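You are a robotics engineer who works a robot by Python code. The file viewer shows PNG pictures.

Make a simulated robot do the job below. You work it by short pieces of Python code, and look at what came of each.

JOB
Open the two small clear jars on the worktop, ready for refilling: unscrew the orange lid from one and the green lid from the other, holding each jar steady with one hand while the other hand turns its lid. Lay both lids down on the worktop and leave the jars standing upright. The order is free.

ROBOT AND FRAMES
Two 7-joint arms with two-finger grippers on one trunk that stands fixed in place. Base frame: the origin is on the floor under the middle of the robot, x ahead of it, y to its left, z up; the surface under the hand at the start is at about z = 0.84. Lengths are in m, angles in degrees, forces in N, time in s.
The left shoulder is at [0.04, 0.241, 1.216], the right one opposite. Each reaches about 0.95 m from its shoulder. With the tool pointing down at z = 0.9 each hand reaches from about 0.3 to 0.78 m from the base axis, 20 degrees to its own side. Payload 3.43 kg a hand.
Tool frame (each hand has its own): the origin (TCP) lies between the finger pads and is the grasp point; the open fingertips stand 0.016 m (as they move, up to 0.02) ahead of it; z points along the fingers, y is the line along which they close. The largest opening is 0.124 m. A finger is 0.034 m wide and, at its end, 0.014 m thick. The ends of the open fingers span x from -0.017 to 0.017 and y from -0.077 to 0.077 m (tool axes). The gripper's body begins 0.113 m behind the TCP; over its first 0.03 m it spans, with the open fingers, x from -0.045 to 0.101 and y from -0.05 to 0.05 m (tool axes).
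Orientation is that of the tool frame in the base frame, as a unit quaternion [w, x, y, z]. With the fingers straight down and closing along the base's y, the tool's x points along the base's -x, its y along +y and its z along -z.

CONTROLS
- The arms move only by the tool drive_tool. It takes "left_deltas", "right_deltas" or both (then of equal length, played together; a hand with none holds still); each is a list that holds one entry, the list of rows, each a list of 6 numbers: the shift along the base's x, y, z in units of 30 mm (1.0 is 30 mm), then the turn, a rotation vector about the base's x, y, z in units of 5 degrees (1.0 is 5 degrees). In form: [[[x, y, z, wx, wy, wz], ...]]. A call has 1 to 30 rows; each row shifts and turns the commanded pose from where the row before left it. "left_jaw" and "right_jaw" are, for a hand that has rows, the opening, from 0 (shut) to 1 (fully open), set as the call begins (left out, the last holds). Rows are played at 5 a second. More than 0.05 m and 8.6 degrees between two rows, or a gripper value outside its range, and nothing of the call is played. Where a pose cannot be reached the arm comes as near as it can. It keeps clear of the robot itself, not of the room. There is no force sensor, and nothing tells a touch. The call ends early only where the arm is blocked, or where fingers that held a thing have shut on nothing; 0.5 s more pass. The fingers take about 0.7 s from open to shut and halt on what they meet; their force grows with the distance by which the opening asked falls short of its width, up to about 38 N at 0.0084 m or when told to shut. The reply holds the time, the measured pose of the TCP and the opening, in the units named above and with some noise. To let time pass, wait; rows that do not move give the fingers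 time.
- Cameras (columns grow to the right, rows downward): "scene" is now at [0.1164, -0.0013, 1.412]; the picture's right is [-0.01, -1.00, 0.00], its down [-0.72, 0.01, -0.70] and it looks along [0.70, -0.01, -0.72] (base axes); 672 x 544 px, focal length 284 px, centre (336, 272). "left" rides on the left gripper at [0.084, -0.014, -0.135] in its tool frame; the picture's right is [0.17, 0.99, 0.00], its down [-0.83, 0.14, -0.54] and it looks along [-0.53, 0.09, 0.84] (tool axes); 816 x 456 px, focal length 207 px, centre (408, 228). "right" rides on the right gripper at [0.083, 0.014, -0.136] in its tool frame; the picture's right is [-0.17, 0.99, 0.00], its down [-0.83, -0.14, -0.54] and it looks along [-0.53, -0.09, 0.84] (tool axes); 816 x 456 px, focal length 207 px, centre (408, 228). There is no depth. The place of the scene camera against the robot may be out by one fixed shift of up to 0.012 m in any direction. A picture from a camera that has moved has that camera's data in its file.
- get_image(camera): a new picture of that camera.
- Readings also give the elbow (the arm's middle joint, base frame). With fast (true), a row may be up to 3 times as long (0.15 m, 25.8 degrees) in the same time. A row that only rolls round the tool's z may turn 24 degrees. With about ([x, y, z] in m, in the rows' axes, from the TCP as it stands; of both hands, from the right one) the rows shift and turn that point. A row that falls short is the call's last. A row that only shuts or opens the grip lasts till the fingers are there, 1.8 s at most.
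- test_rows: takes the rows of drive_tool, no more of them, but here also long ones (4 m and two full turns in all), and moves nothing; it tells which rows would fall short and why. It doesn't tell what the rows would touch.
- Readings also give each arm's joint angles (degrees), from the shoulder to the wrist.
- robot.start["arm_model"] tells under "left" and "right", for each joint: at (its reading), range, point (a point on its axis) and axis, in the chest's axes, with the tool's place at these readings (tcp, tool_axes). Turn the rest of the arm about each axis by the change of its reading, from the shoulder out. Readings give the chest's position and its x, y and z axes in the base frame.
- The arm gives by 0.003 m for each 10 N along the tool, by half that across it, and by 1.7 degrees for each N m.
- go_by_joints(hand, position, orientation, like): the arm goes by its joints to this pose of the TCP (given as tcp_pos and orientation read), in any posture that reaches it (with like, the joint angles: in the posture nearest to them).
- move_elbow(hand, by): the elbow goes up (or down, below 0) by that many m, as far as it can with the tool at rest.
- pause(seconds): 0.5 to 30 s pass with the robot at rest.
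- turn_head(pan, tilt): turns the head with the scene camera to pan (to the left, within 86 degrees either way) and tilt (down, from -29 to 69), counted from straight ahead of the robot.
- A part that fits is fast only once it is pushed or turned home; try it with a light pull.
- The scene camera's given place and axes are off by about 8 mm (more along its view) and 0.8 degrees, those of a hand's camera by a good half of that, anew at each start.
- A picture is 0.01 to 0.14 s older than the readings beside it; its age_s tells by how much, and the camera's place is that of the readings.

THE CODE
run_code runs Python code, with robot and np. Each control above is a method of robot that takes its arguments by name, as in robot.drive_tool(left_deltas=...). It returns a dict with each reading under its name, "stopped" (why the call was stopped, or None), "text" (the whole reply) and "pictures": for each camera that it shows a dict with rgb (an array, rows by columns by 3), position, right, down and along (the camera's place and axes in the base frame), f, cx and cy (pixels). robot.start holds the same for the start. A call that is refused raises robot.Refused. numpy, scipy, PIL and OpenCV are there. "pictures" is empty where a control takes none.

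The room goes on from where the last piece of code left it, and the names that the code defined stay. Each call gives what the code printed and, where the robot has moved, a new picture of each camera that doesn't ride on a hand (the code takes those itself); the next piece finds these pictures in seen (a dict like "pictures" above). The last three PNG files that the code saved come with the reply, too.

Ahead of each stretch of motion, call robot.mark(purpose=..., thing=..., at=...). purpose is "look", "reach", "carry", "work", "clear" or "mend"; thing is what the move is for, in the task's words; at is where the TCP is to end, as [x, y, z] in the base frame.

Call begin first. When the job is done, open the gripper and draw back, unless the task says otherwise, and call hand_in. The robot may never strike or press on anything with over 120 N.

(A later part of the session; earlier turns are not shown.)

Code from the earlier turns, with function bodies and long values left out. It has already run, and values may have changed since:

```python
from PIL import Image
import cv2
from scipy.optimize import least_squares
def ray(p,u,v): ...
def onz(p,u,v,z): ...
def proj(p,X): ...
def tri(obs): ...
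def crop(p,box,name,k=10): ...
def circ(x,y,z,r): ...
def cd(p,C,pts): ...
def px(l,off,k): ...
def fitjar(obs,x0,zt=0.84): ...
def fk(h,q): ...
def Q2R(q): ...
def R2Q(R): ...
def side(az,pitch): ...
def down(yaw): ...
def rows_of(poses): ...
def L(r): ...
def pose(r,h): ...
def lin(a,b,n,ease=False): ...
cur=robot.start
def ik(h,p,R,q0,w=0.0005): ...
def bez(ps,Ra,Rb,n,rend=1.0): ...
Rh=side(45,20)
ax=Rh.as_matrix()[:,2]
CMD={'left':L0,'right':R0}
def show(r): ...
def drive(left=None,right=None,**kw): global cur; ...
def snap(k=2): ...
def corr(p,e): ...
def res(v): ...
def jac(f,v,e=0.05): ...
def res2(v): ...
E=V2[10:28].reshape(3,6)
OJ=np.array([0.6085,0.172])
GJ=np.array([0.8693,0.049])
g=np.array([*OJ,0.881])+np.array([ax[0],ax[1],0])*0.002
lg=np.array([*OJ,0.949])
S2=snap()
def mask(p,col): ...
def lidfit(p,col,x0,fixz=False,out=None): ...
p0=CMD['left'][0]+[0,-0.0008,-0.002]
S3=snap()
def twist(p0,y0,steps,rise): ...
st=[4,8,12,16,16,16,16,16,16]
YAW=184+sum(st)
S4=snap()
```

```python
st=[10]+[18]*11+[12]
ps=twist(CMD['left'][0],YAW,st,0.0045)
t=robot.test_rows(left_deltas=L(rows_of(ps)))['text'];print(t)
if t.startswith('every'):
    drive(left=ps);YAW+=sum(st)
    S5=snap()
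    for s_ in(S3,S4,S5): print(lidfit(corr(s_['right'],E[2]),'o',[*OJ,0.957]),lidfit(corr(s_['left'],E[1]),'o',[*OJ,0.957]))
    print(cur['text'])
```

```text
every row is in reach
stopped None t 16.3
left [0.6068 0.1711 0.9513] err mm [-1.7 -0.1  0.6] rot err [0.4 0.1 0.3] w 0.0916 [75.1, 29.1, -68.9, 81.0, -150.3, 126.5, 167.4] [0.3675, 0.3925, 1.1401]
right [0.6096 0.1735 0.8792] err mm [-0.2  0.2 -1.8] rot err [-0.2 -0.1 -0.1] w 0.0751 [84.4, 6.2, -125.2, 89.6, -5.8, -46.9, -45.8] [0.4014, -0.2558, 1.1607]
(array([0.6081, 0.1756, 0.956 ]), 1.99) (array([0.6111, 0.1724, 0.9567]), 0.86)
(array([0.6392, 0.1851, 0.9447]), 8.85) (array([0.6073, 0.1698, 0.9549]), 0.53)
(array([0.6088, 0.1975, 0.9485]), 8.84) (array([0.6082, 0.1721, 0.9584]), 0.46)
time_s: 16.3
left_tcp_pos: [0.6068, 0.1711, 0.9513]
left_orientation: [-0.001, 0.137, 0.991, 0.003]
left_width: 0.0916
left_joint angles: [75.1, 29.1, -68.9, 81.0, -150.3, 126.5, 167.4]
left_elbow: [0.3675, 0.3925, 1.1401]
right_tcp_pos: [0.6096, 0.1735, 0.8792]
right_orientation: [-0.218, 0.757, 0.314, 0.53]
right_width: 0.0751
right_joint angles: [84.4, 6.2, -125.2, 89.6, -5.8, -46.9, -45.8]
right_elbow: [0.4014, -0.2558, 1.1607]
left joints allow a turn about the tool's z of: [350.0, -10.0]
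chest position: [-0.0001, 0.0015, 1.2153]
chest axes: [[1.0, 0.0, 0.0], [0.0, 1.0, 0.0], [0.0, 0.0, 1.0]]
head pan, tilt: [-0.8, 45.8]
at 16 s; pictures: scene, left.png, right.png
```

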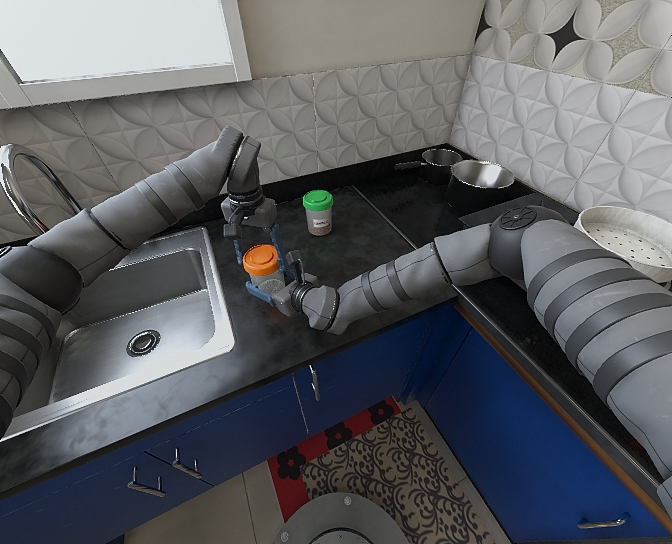

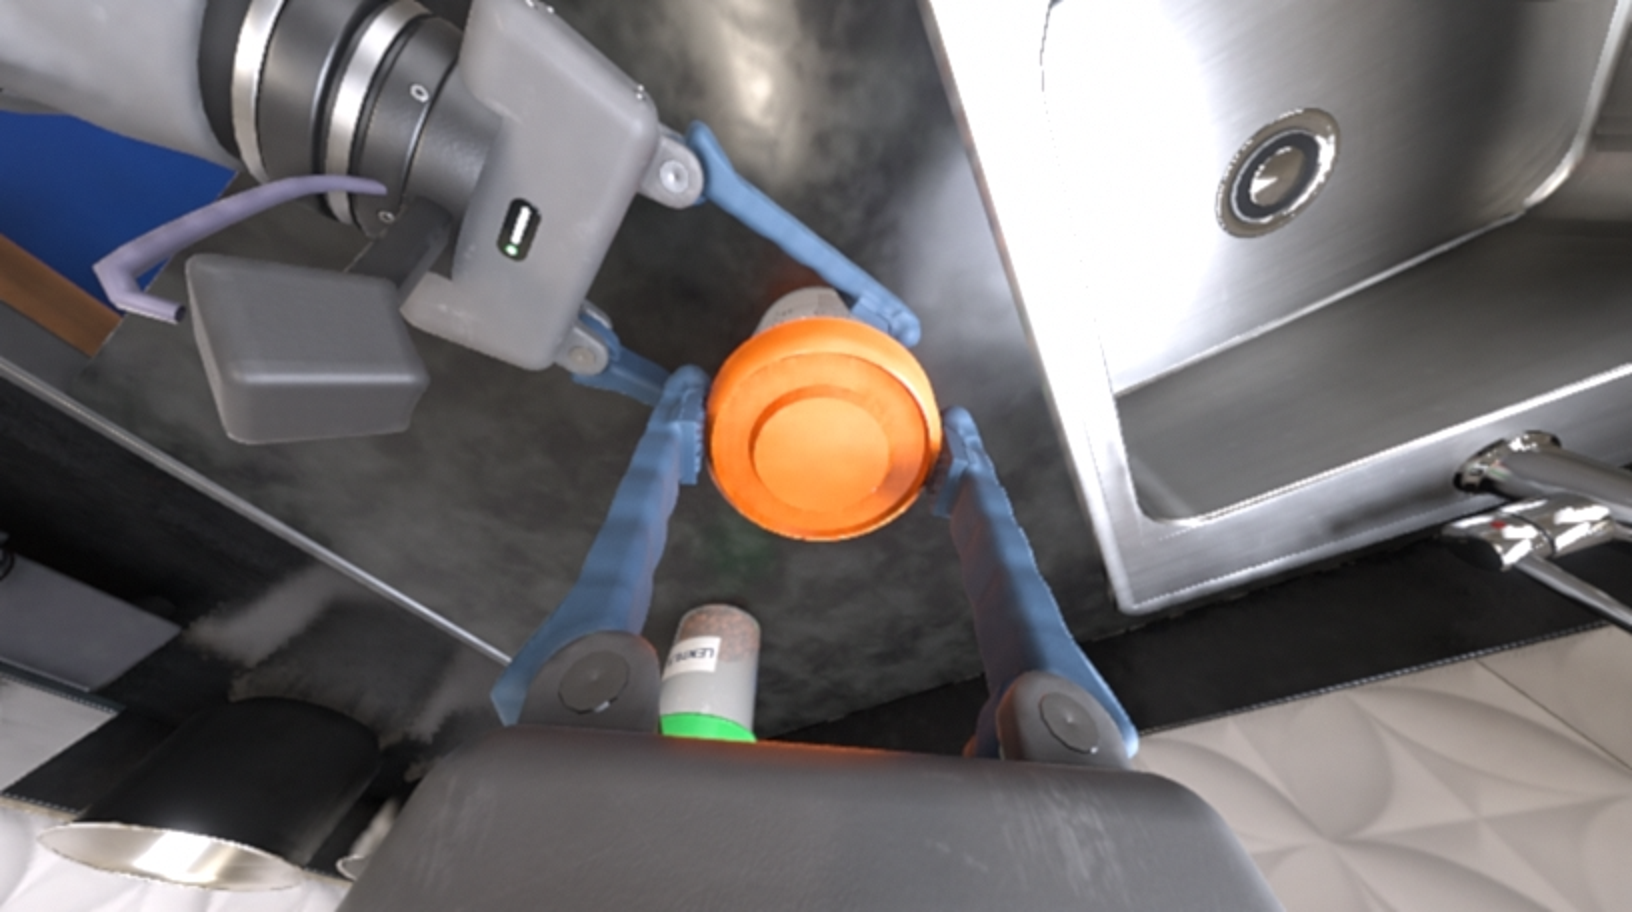

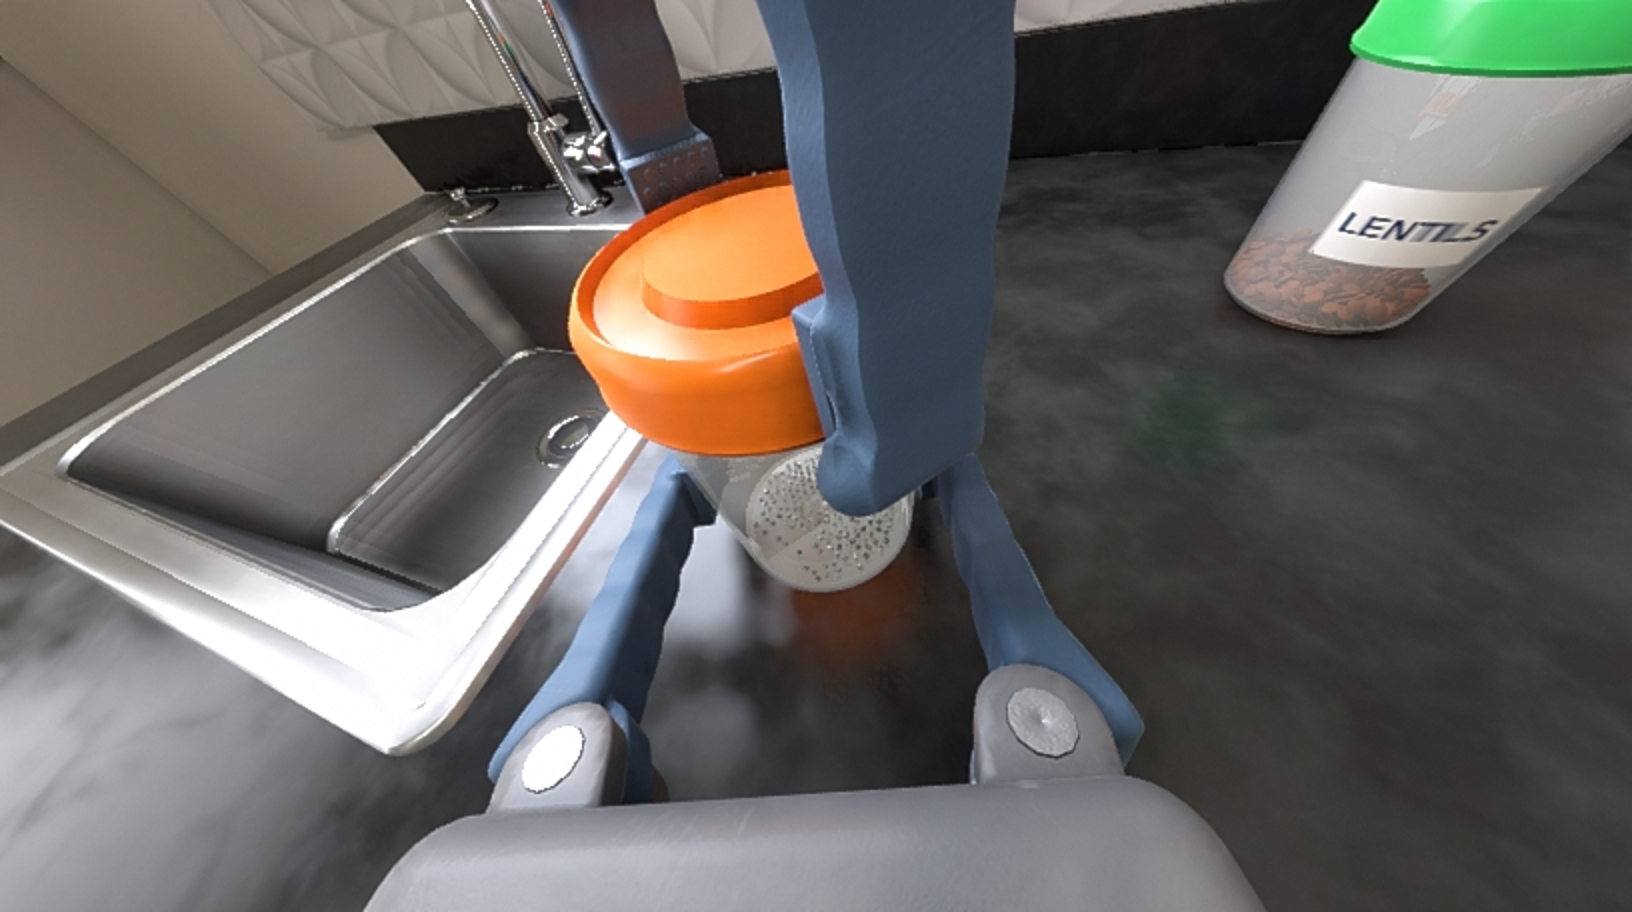

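```python
a=CMD['left']
robot.mark(purpose='work',thing='orange lid',at=[float(v) for v in a[0]+[0,0,0.005]])
drive(left=lin(a,(a[0]+[0,0,0.005],a[1]),2))
S6=snap()
def cmp(A,B,c='right'): Image.fromarray(np.hstack([A[c]['rgb'][30:330,250:580],B[c]['rgb'][30:330,250:580]])).resize((1980,900),Image.BICUBIC).save('a.png')
cmp(S5,S6)
```

```text
stopped None t 17.0
left [0.6072 0.1728 0.9576] err mm [-1.3  1.6  1.9] rot err [ 0.3 -0.   0.1] w 0.0916 [75.7, 29.1, -69.0, 81.1, -150.1, 127.0, 167.1] [0.3685, 0.3957, 1.145]
right [0.6098 0.173  0.8792] err mm [-0.  -0.3 -1.8] rot err [-0.  -0.1 -0.3] w 0.0751 [84.3, 6.3, -125.2, 89.6, -6.0, -46.9, -45.7] [0.4044, -0.2547, 1.1622]
at 17 s; pictures: scene, left.png, right.png, a.png
```

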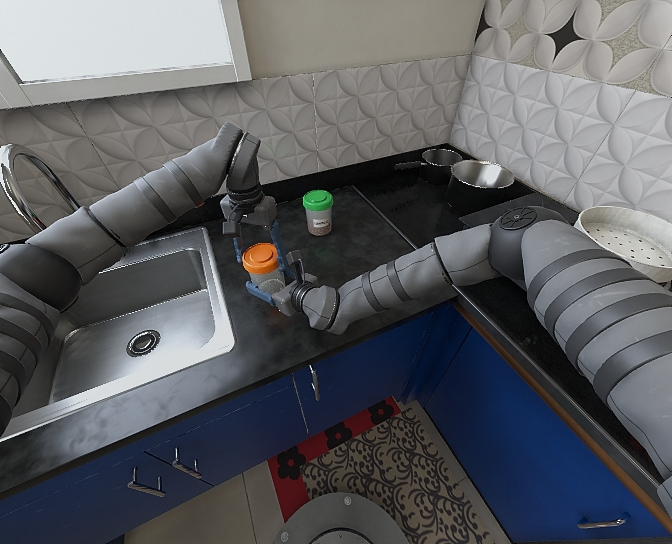

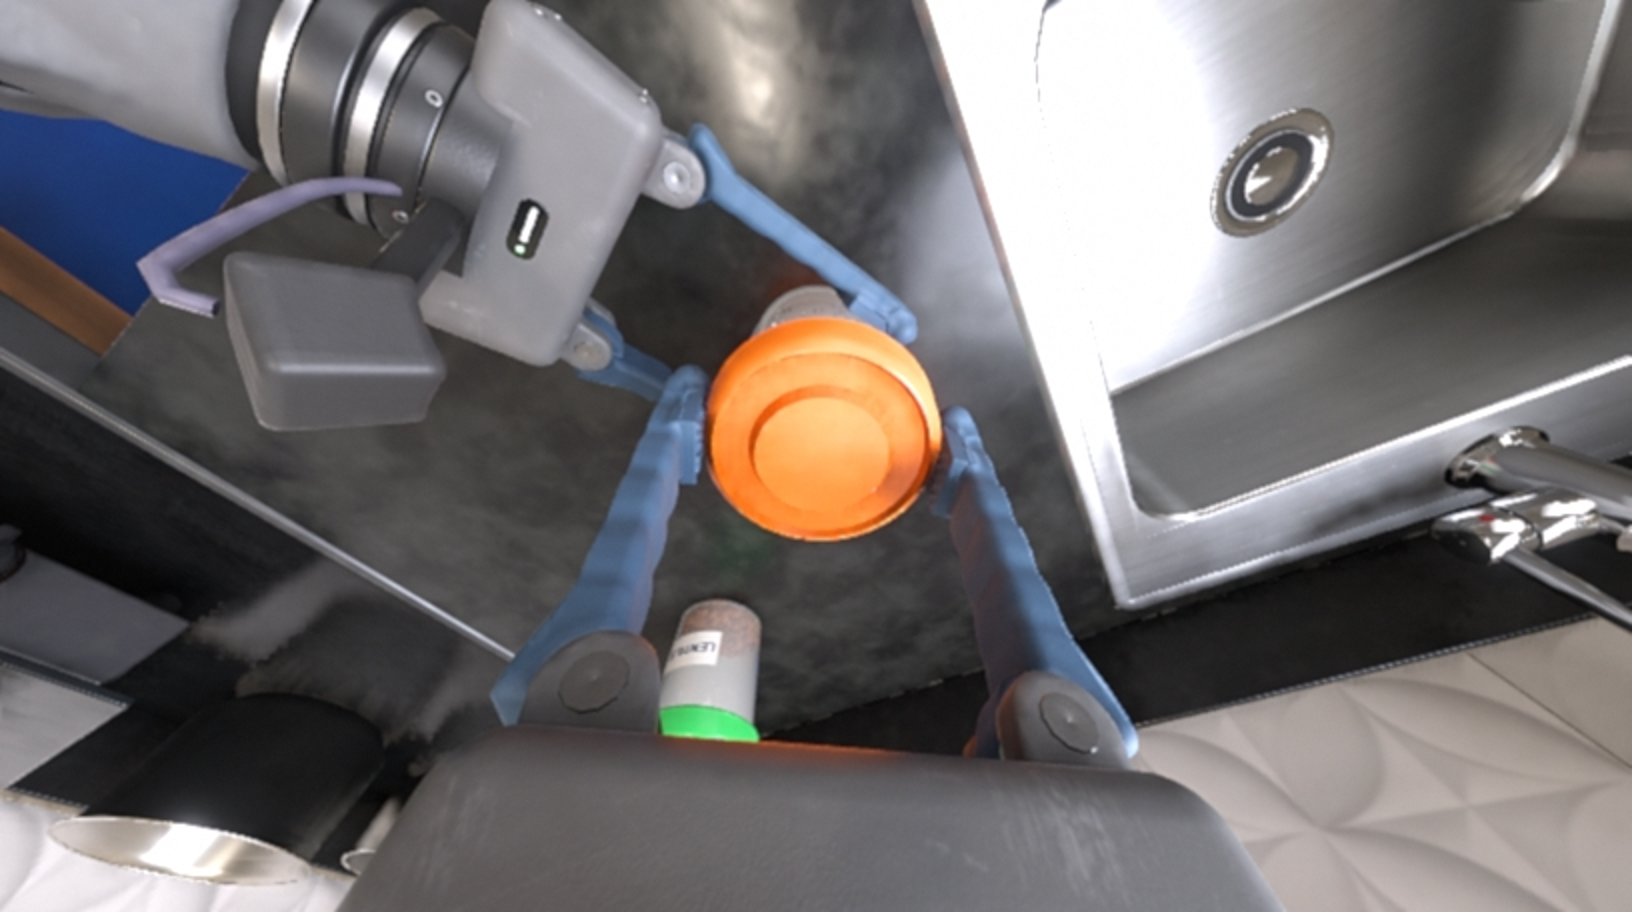

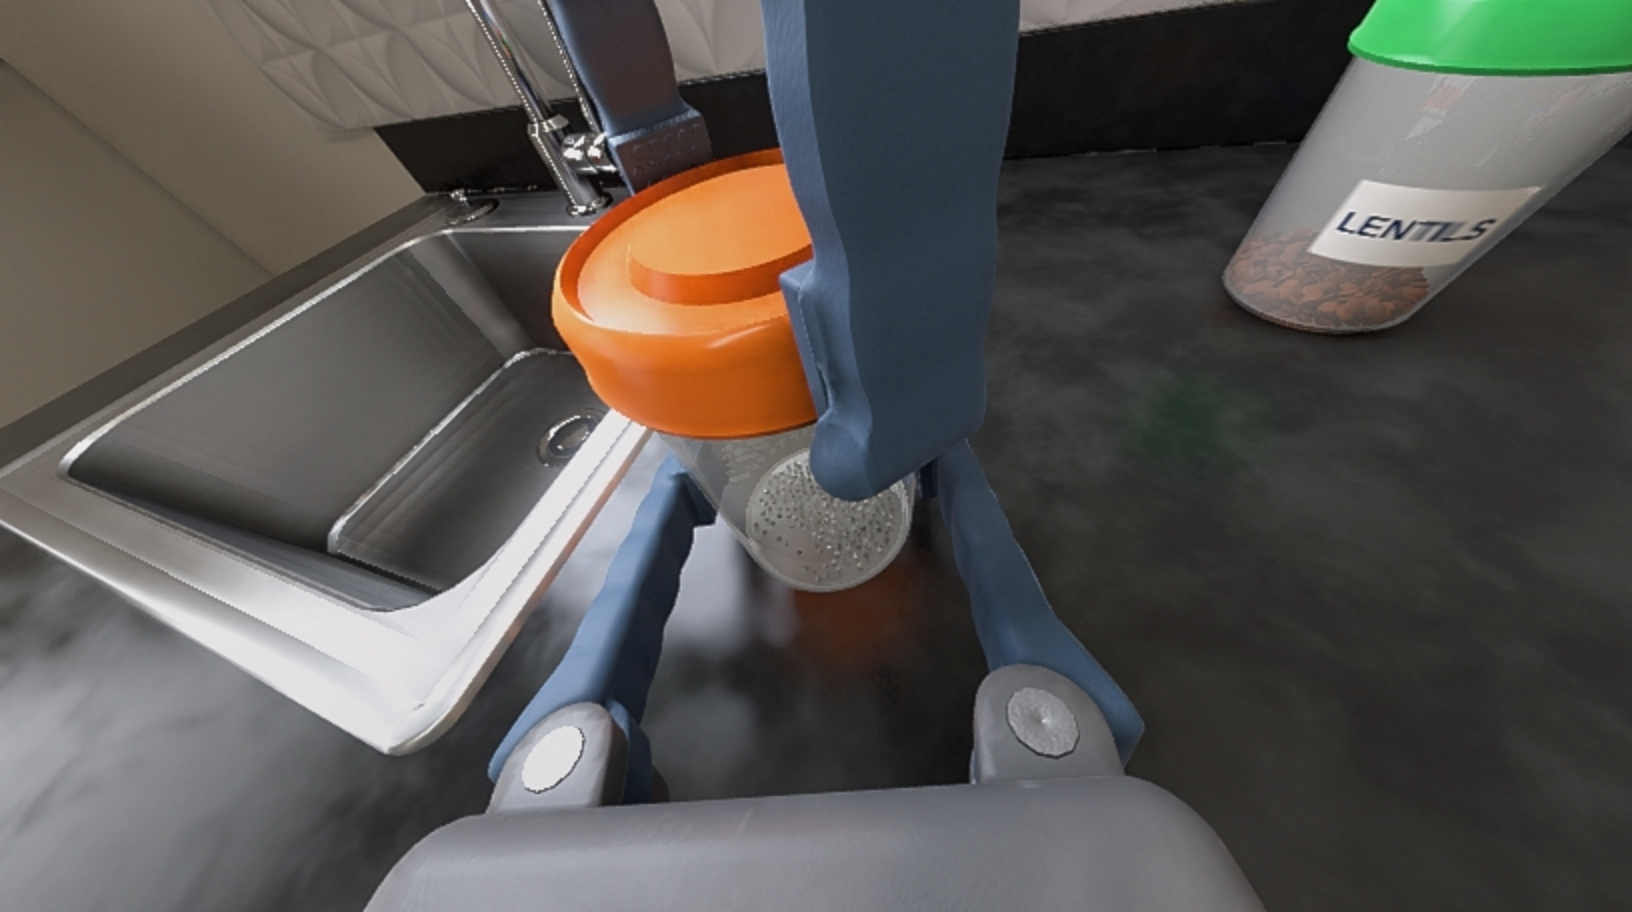

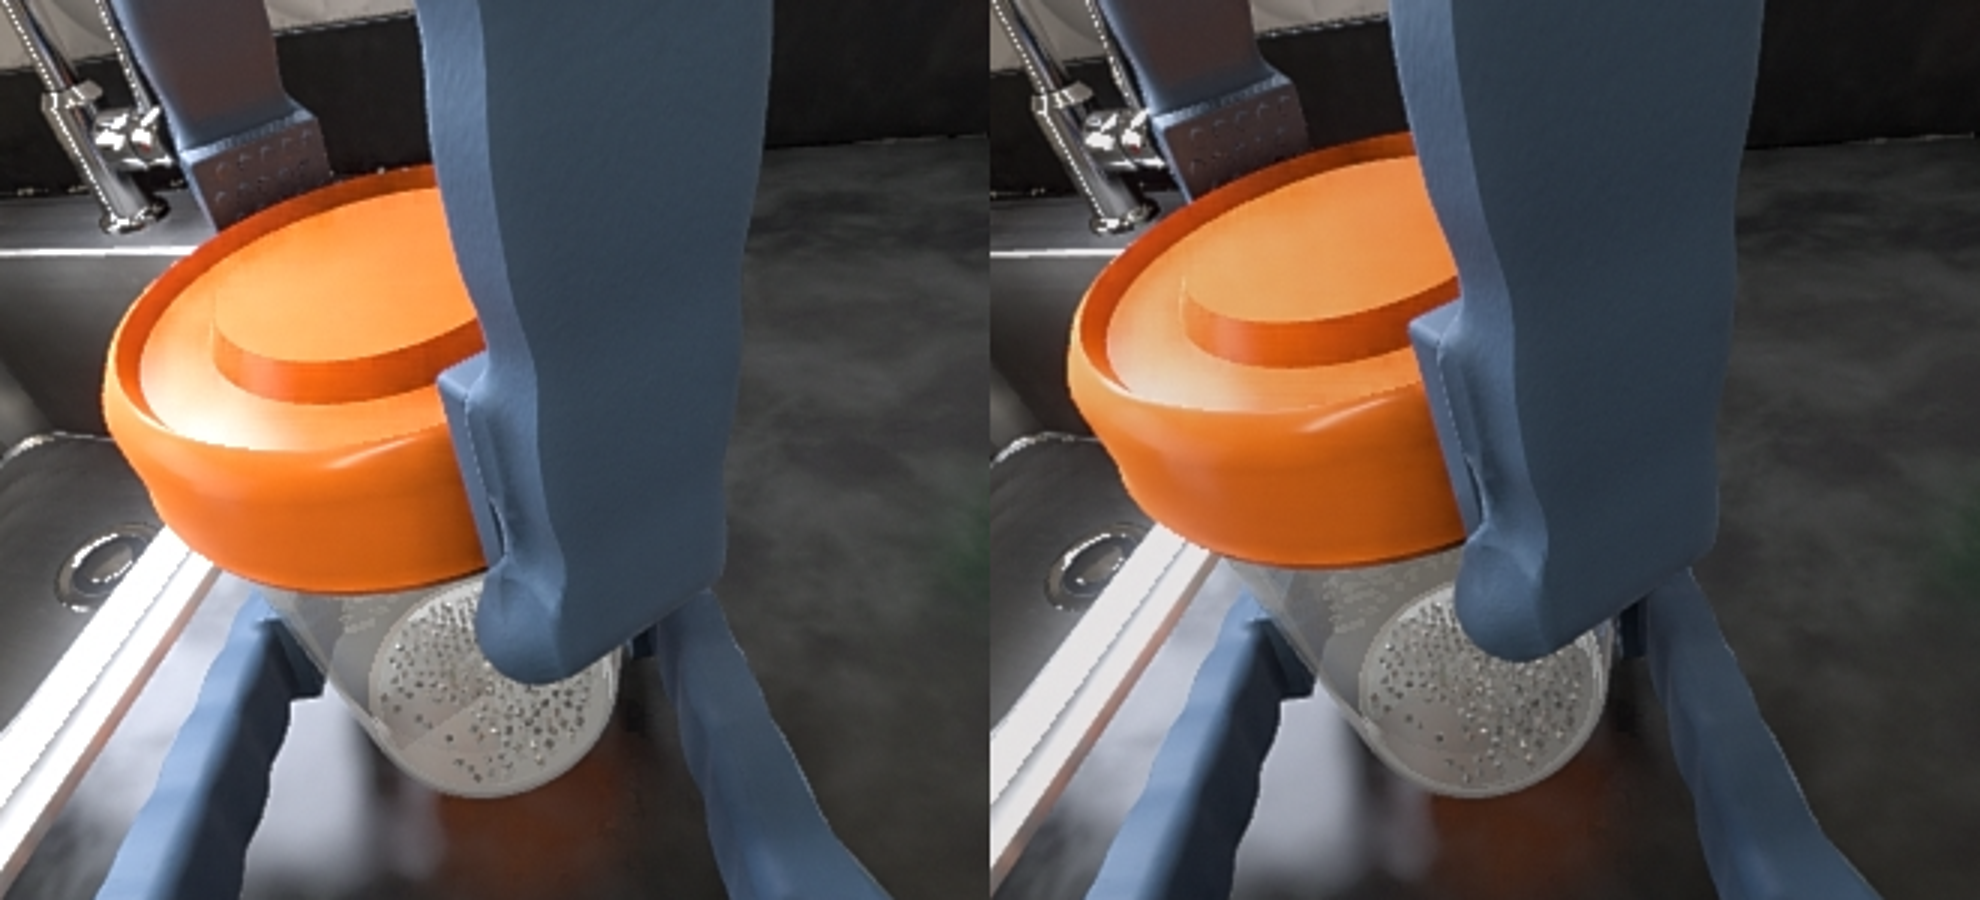

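```python
from scipy.interpolate import PchipInterpolator as PC
def path(keys,n,Rf):
    k=np.array(keys,float);f=PC(k[:,0],k[:,1:])
    return [(f(i)[:3],Rf(*f(i)[3:])) for i in range(n+1)]
def lims(ps):
    r=np.array(rows_of(ps));return round(np.linalg.norm(r[:,:3],axis=1).max()*.03,4),round(np.linalg.norm(r[:,3:],axis=1).max()*5,2)
a=CMD['left'][0];OL=np.array([0.705,0.245])
m=lambda s:a[:2]+(OL-a[:2])*s
ps=path([[0,*a,YAW],[3,*m(0),0.984,YAW-12],[6,*m(.25),0.996,YAW-36],[10,*m(.85),0.980,YAW-68],[13,*m(1),0.935,YAW-92],[17,*m(1),0.872,YAW-122],[20,*OL,0.8572,YAW-127]],20,down)
print(lims(ps))
t=robot.test_rows(left_deltas=L(rows_of(ps)))['text'];print(t)
if t.startswith('every'):
    robot.mark(purpose='carry',thing='orange lid',at=[*map(float,OL),0.858])
    drive(left=ps);YAW-=127
    S7=snap()
```

```text
(np.float64(0.0218), np.float64(9.0))
every row is in reach
Traceback (most recent call last):
  File "code18", line 15, in <module>
    drive(left=ps);YAW-=127
    ~~~~~^^^^^^^^^
  File "code8", line 11, in drive
    cur=robot.drive_tool(**kw)
Refused: row 15 steps farther than a row can; nothing moved
at 17 s; pictures: scene
```

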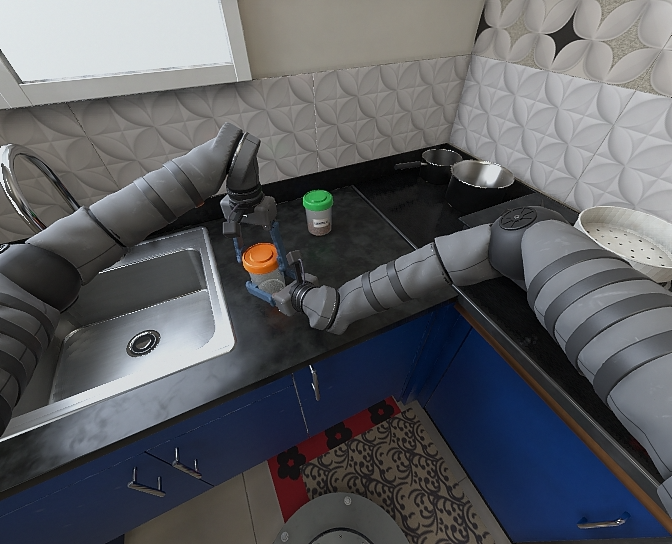

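```python
ps=path([[0,*a,YAW],[3,*m(0),0.984,YAW-13],[6,*m(.25),0.996,YAW-36],[10,*m(.85),0.980,YAW-68],[13,*m(1),0.935,YAW-91],[17,*m(1),0.872,YAW-117],[20,*OL,0.8572,YAW-124]],20,down)
print(lims(ps),YAW)
robot.mark(purpose='carry',thing='orange lid',at=[*map(float,OL),0.858])
drive(left=ps);YAW-=124
S7=snap()
```

```text
(np.float64(0.0218), np.float64(8.21)) 524
stopped None t 21.3
left [0.7041 0.2461 0.859 ] err mm [-0.9  1.1  1.8] rot err [-0.1 -0.1 -0. ] w 0.0916 [79.6, 20.6, -87.4, 42.7, -126.0, 98.6, 32.1] [0.3851, 0.341, 1.1522]
right [0.6096 0.1731 0.8792] err mm [-0.2 -0.2 -1.8] rot err [ 0.  -0.1 -0.1] w 0.0751 [84.3, 6.3, -125.2, 89.7, -6.0, -46.8, -45.7] [0.4044, -0.2547, 1.1622]
at 21 s; pictures: scene, left.png, right.png
```

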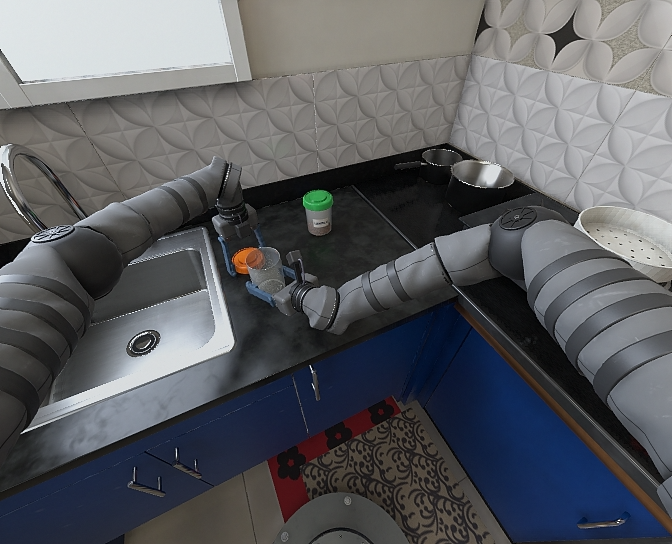

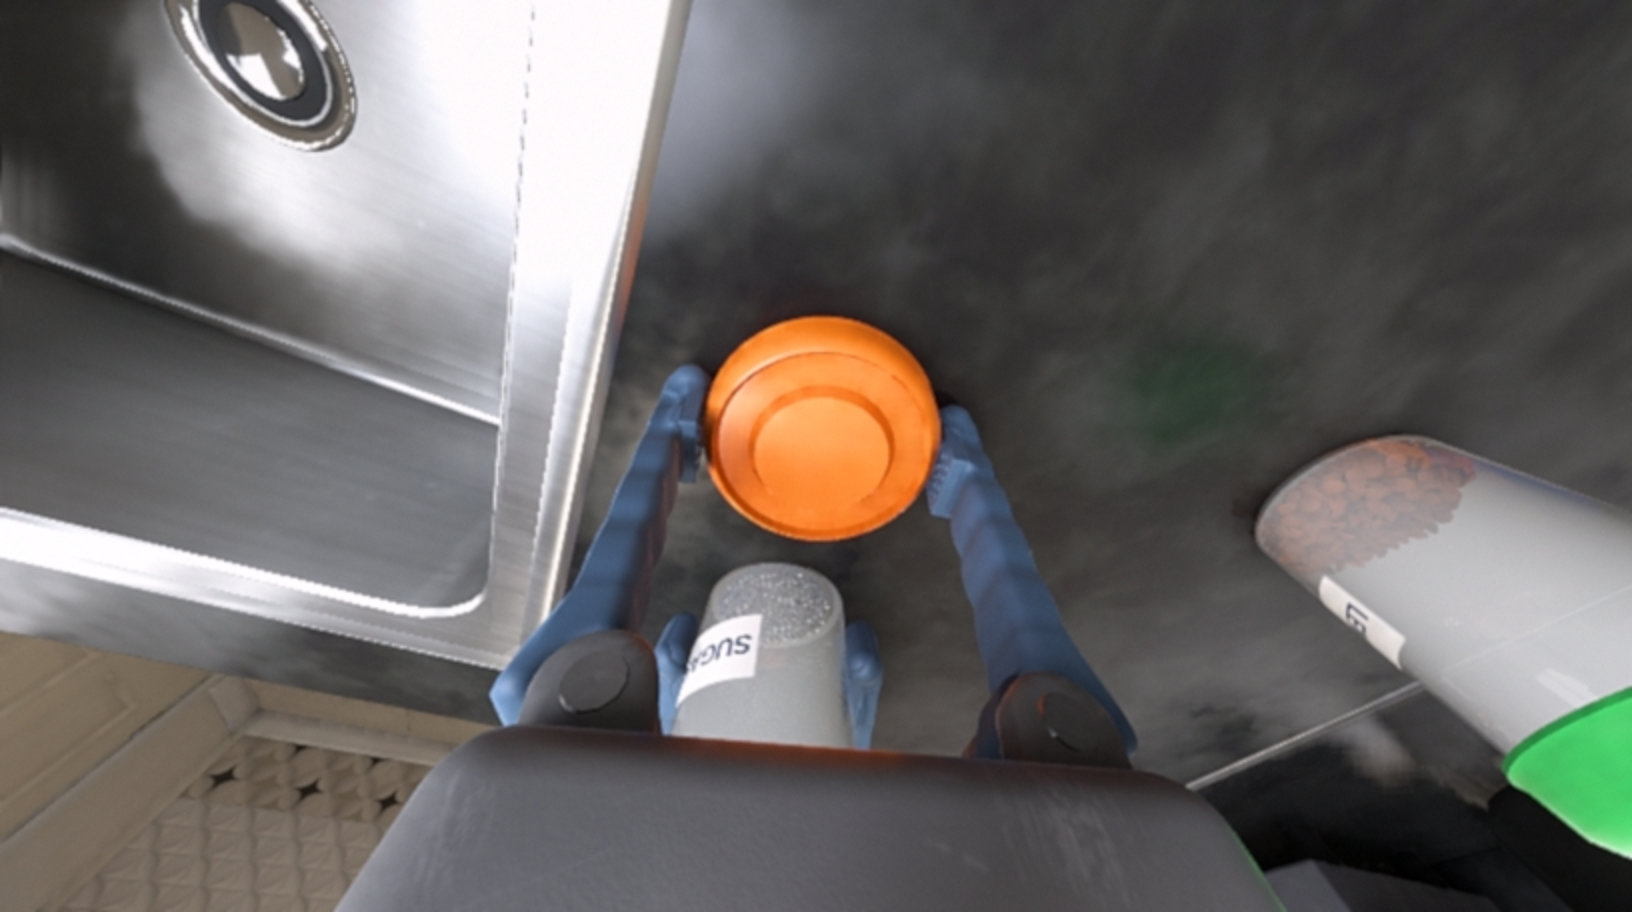

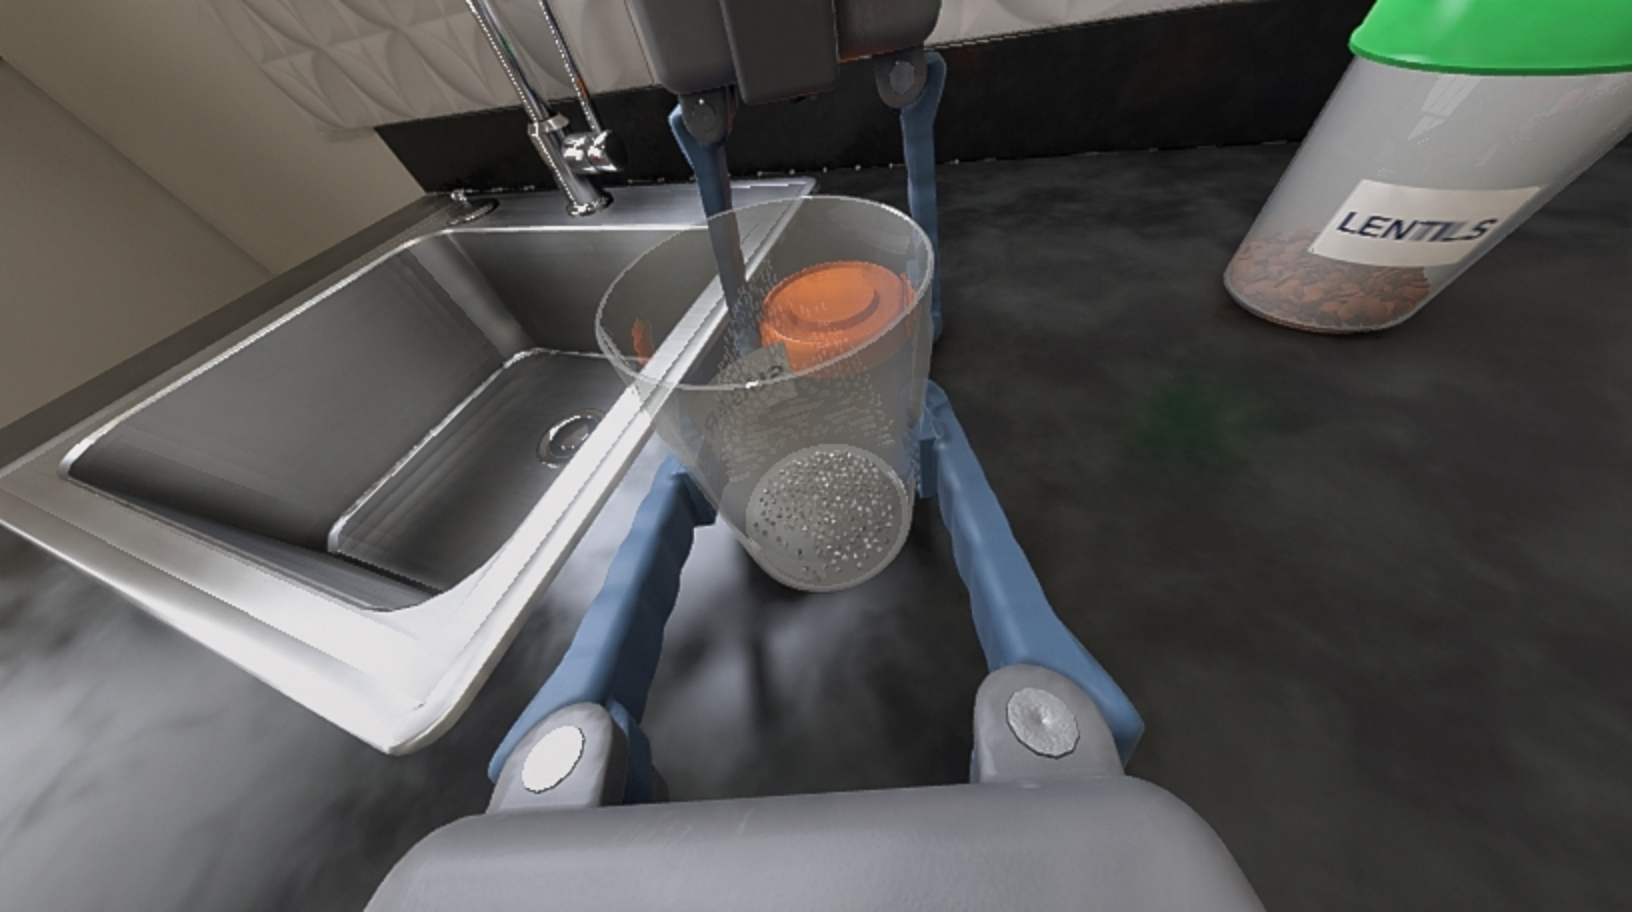

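```python
robot.mark(purpose='clear',thing='orange lid and its jar',at=[*map(float,OL),0.858])
a=CMD['left']
drive(left=[a,a],right=[CMD['right']]*2,left_jaw=1.0,right_jaw=1.0)
S8=snap()
print(lidfit(corr(S7['left'],E[1]),'o',[*OL,0.866]),lidfit(corr(S8['left'],E[1]),'o',[*OL,0.857]))
# hand model
fp=[[x,s*(y+d),z] for s in(1,-1) for x in(-.017,.017) for d in(-.007,.007) for y,z in zip(np.linspace(.07,.047,14),np.linspace(.016,-.113,14))]
fp+=[[x,y,z] for x in(-.045,0,.045) for y in(-.055,0,.055) for z in np.linspace(-.113,-.28,10)]
fp=np.array(fp)
def clear(ps,c,r=0.043,top=0.96):
    o=[]
    for p,R in ps:
        w=p+R.apply(fp);o.append(np.hypot(np.maximum(0,np.linalg.norm(w[:,:2]-c,axis=1)-r),np.maximum(0,w[:,2]-top)).min())
    return (np.array(o)*1000).round().astype(int)
AZ,PT=18.5,18
Rg=side(AZ,PT);ag=Rg.as_matrix()[:,2];gg=np.array([*GJ,0.884])+0.002*np.array([ag[0],ag[1],0]);pg=gg-ag*0.085
b=CMD['right'][0];u=np.array([.7071,.7071,0])
n=18
pr=path([[0,*b,45,20],[4,*(b-u*0.07+[0,0,.012]),43,20],[7,0.548,0.06,0.905,35,19.5],[11,0.605,-0.012,0.918,24,18.5],[15,*(pg-[.05,.0167,-.005]),AZ,PT],[18,*pg,AZ,PT]],n,side)
print(lims(pr),clear(pr,OJ),clear(pr,GJ))
a=CMD['left'][0]
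pl=path([[0,*a,YAW],[3,*OL,0.895,YAW-8],[9,*(OL+[-.008,-.004]),1.0,YAW-45],[14,0.672,0.215,1.04,YAW-86],[18,0.66,0.19,1.045,YAW-114]],n,down)
print(lims(pl),clear(pl,OJ),clear(pl,OL,.046,.857))
print(robot.test_rows(left_deltas=L(rows_of(pl)),right_deltas=L(rows_of(pr)))['text'])
G2=np.array([0.64,-0.005])
g2=np.array([*G2,0.884])
for y0 in(160,165,170,175,180):
    Lp=pl[::3]+[pl[-1],(np.array([*G2,1.03]),down(y0+50)),(np.array([*G2,1.02]),down(y0)),(np.array([*G2,0.953]),down(y0))]+[(np.array([*G2,0.953]),down(y0+20*i)) for i in range(1,19)]
    Rp=pr[::3]+[(gg,Rg),(g2+[0.1,0.03,0.02],Rg)];Rp+=[(g2,side(24,PT))]*(len(Lp)-len(Rp))
    print(y0,robot.test_rows(left_deltas=L(rows_of(Lp)),right_deltas=L(rows_of(Rp)))['text'])
```

```text
stopped None t 22.4
left [0.7042 0.2451 0.8581] err mm [-0.8  0.1  0.9] rot err [ 0.  -0.1 -0. ] w 0.1238 [79.5, 20.6, -87.4, 42.6, -126.0, 98.5, 32.1] [0.3865, 0.3404, 1.1513]
right [0.611  0.1733 0.8798] err mm [ 1.2 -0.  -1.2] rot err [ 0.  -0.1 -0.1] w 0.1241 [84.3, 6.3, -125.2, 89.5, -6.1, -46.7, -45.7] [0.4044, -0.2547, 1.1622]
(array([0.7072, 0.2434, 0.8674]), 0.32) (array([0.7051, 0.2432, 0.8569]), 0.29)
(np.float64(0.0407), np.float64(3.09)) [ 15  13  15  24  34  37  43  50  55  58  63  64  61  69  84  93  99 102
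 101] [165 177 187 195 200 206 213 220 223 221 215 203 179 144 110  85  66  51
  43]
(np.float64(0.02), np.float64(8.63)) [35 39 48 58 64 59 52 43 35 33 36 45 54 60 64 66 68 69 69] [ 16  18  21  29  43  60  79  98 115 128 138 148 157 163 167 169 171 172
 172]
every row is in reach
160 left hand would fall short: row 9, 10 (row 9: joint 7 at its end (1 is at the shoulder); short by 0.002 m and 9.0 degrees; another posture of the arm reaches the last pose)
165 left hand would fall short: row 9, 10 (row 9: joint 7 at its end (1 is at the shoulder); short by 0.001 m and 4.0 degrees; another posture of the arm reaches the last pose)
170 every row is in reach
175 left hand would fall short: row 28 (row 28: joint 5, 7 at its end (1 is at the shoulder); short by 0.001 m and 4.0 degrees; another posture of the arm reaches the last pose)
180 left hand would fall short: row 28 (row 28: joint 5, 7 at its end (1 is at the shoulder); short by 0.002 m and 8.0 degrees; another posture of the arm reaches the last pose)
at 22 s; pictures: scene, left.png, right.png
```

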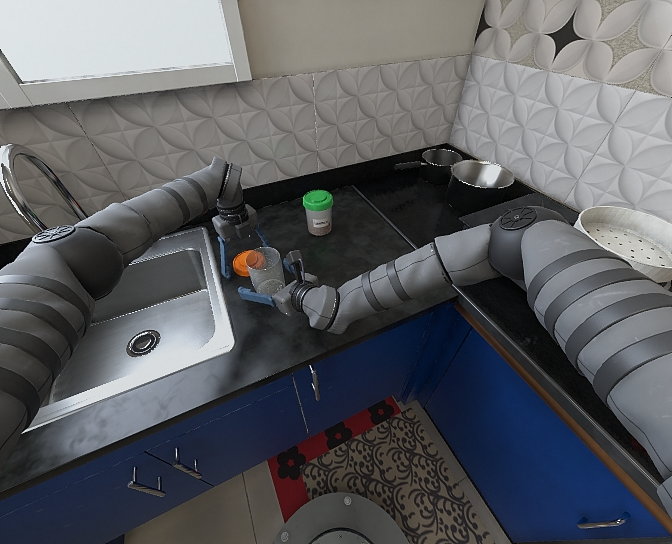

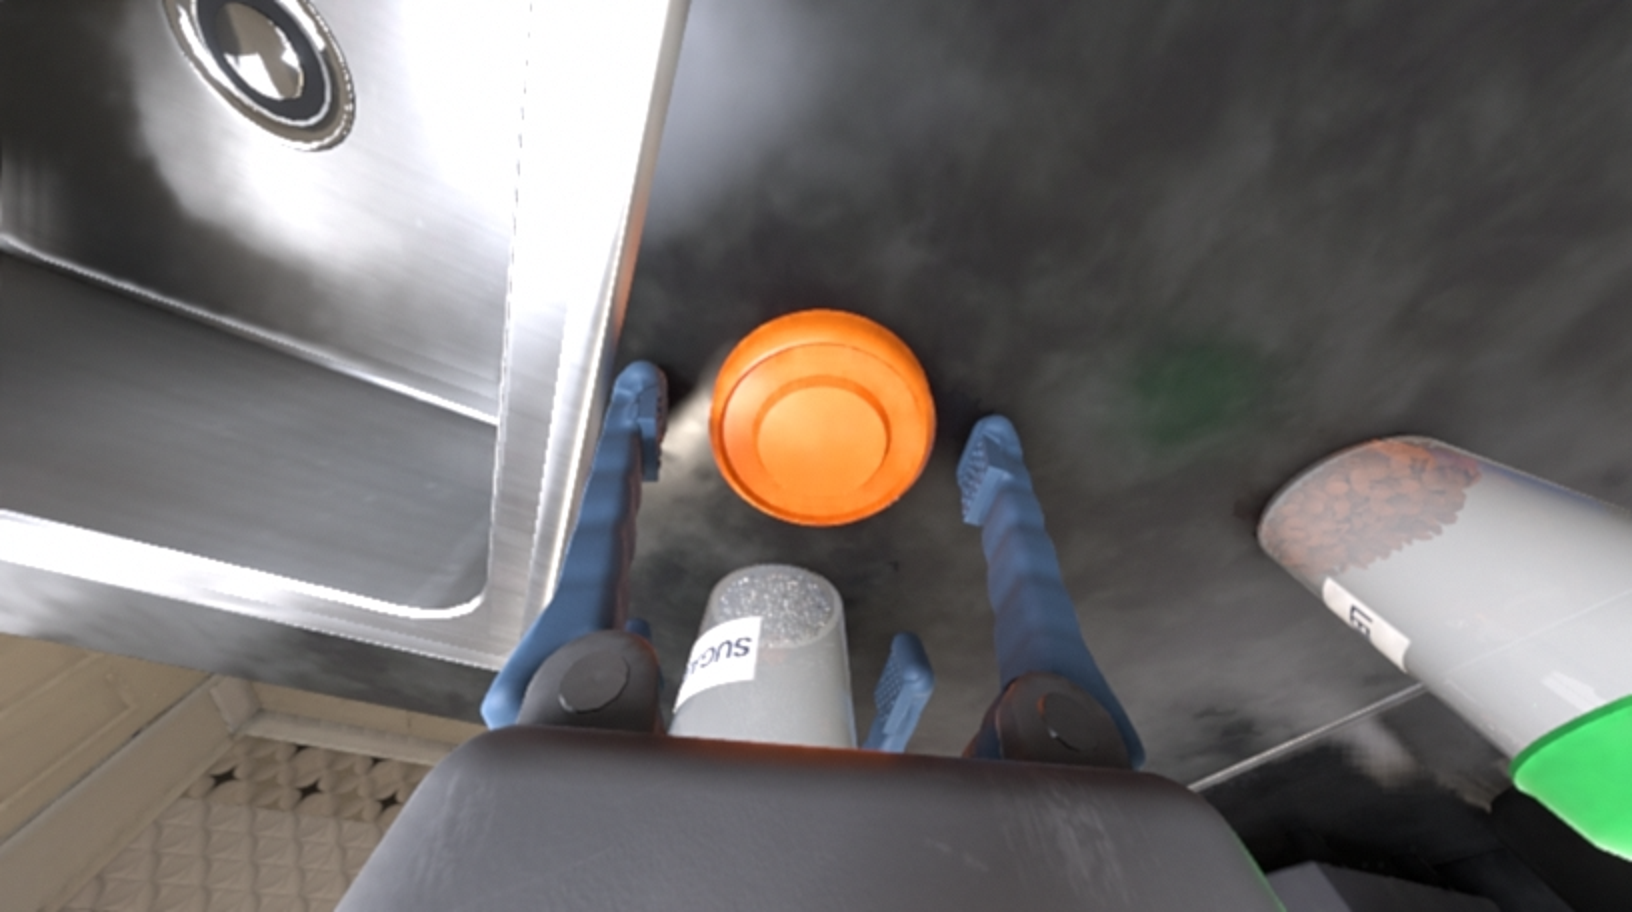

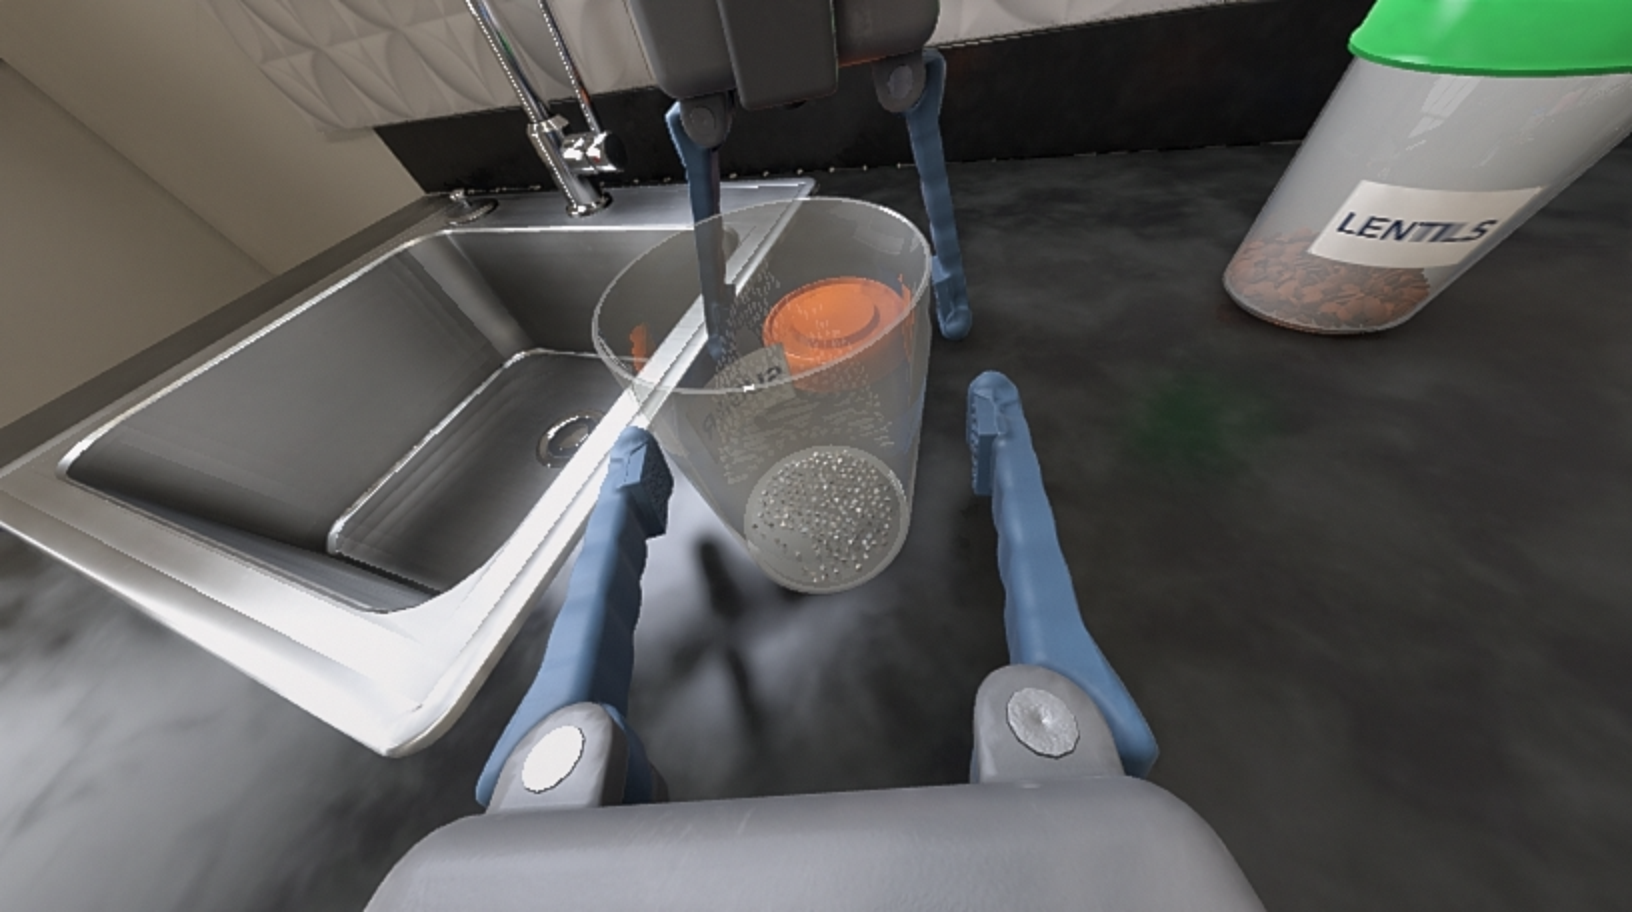

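```python
n=19
pr=path([[0,*b,45,20],[2,*(b-u*0.036+[0,0,.005]),45,20],[5,*(b-u*0.082+[.004,-.004,.014]),42,20],[8,0.55,0.055,0.905,34,19.5],[12,0.607,-0.014,0.918,24,18.5],[16,*(pg-[.05,.0167,-.005]),AZ,PT],[19,*pg,AZ,PT]],n,side)
pl=path([[0,*a,YAW],[3,*OL,0.90,YAW-8],[9,*(OL+[-.005,-.003]),1.005,YAW-46],[14,0.675,0.218,1.045,YAW-85],[19,0.66,0.19,1.05,YAW-118]],n,down)
print(lims(pr),clear(pr,OJ),lims(pl),clear(pl,OJ))
t=robot.test_rows(left_deltas=L(rows_of(pl)),right_deltas=L(rows_of(pr)))['text'];print(t)
if t.startswith('every') and clear(pr,OJ).min()>12:
    robot.mark(purpose='reach',thing='jar with the green lid',at=[float(v) for v in gg])
    drive(pl,pr)
    S9=snap()
    print(lidfit(corr(S9['right'],E[2]),'g',[*GJ,0.957]),lidfit(corr(S9['right'],E[2]),'g',[*GJ,0.957],True))
```

```text
(np.float64(0.0402), np.float64(2.96)) [ 15  18  21  26  33  36  39  43  50  54  59  64  65  63  70  84  93  99
 102 101] (np.float64(0.0198), np.float64(8.14)) [35 41 50 63 64 59 52 44 38 37 41 50 59 65 69 71 72 73 74 74]
every row is in reach
stopped None t 26.8
left [0.6606 0.1892 1.0508] err mm [ 0.6 -0.8  0.8] rot err [-0.   0.2 -0.1] w 0.1238 [101.9, 25.0, -99.0, 63.2, -114.9, 111.7, -76.8] [0.3801, 0.3674, 1.2827]
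right [0.7943 0.0223 0.9107] err mm [-0.1 -1.7  0.4] rot err [ 0.1 -0.   0.2] w 0.1241 [85.1, 9.2, -123.7, 69.1, 6.7, -45.4, -46.3] [0.4031, -0.2721, 1.1664]
(array([0.8702, 0.05  , 0.9586]), 0.45) (array([0.8726, 0.0511, 0.957 ]), 0.78)
at 27 s; pictures: scene, left.png, right.png
```

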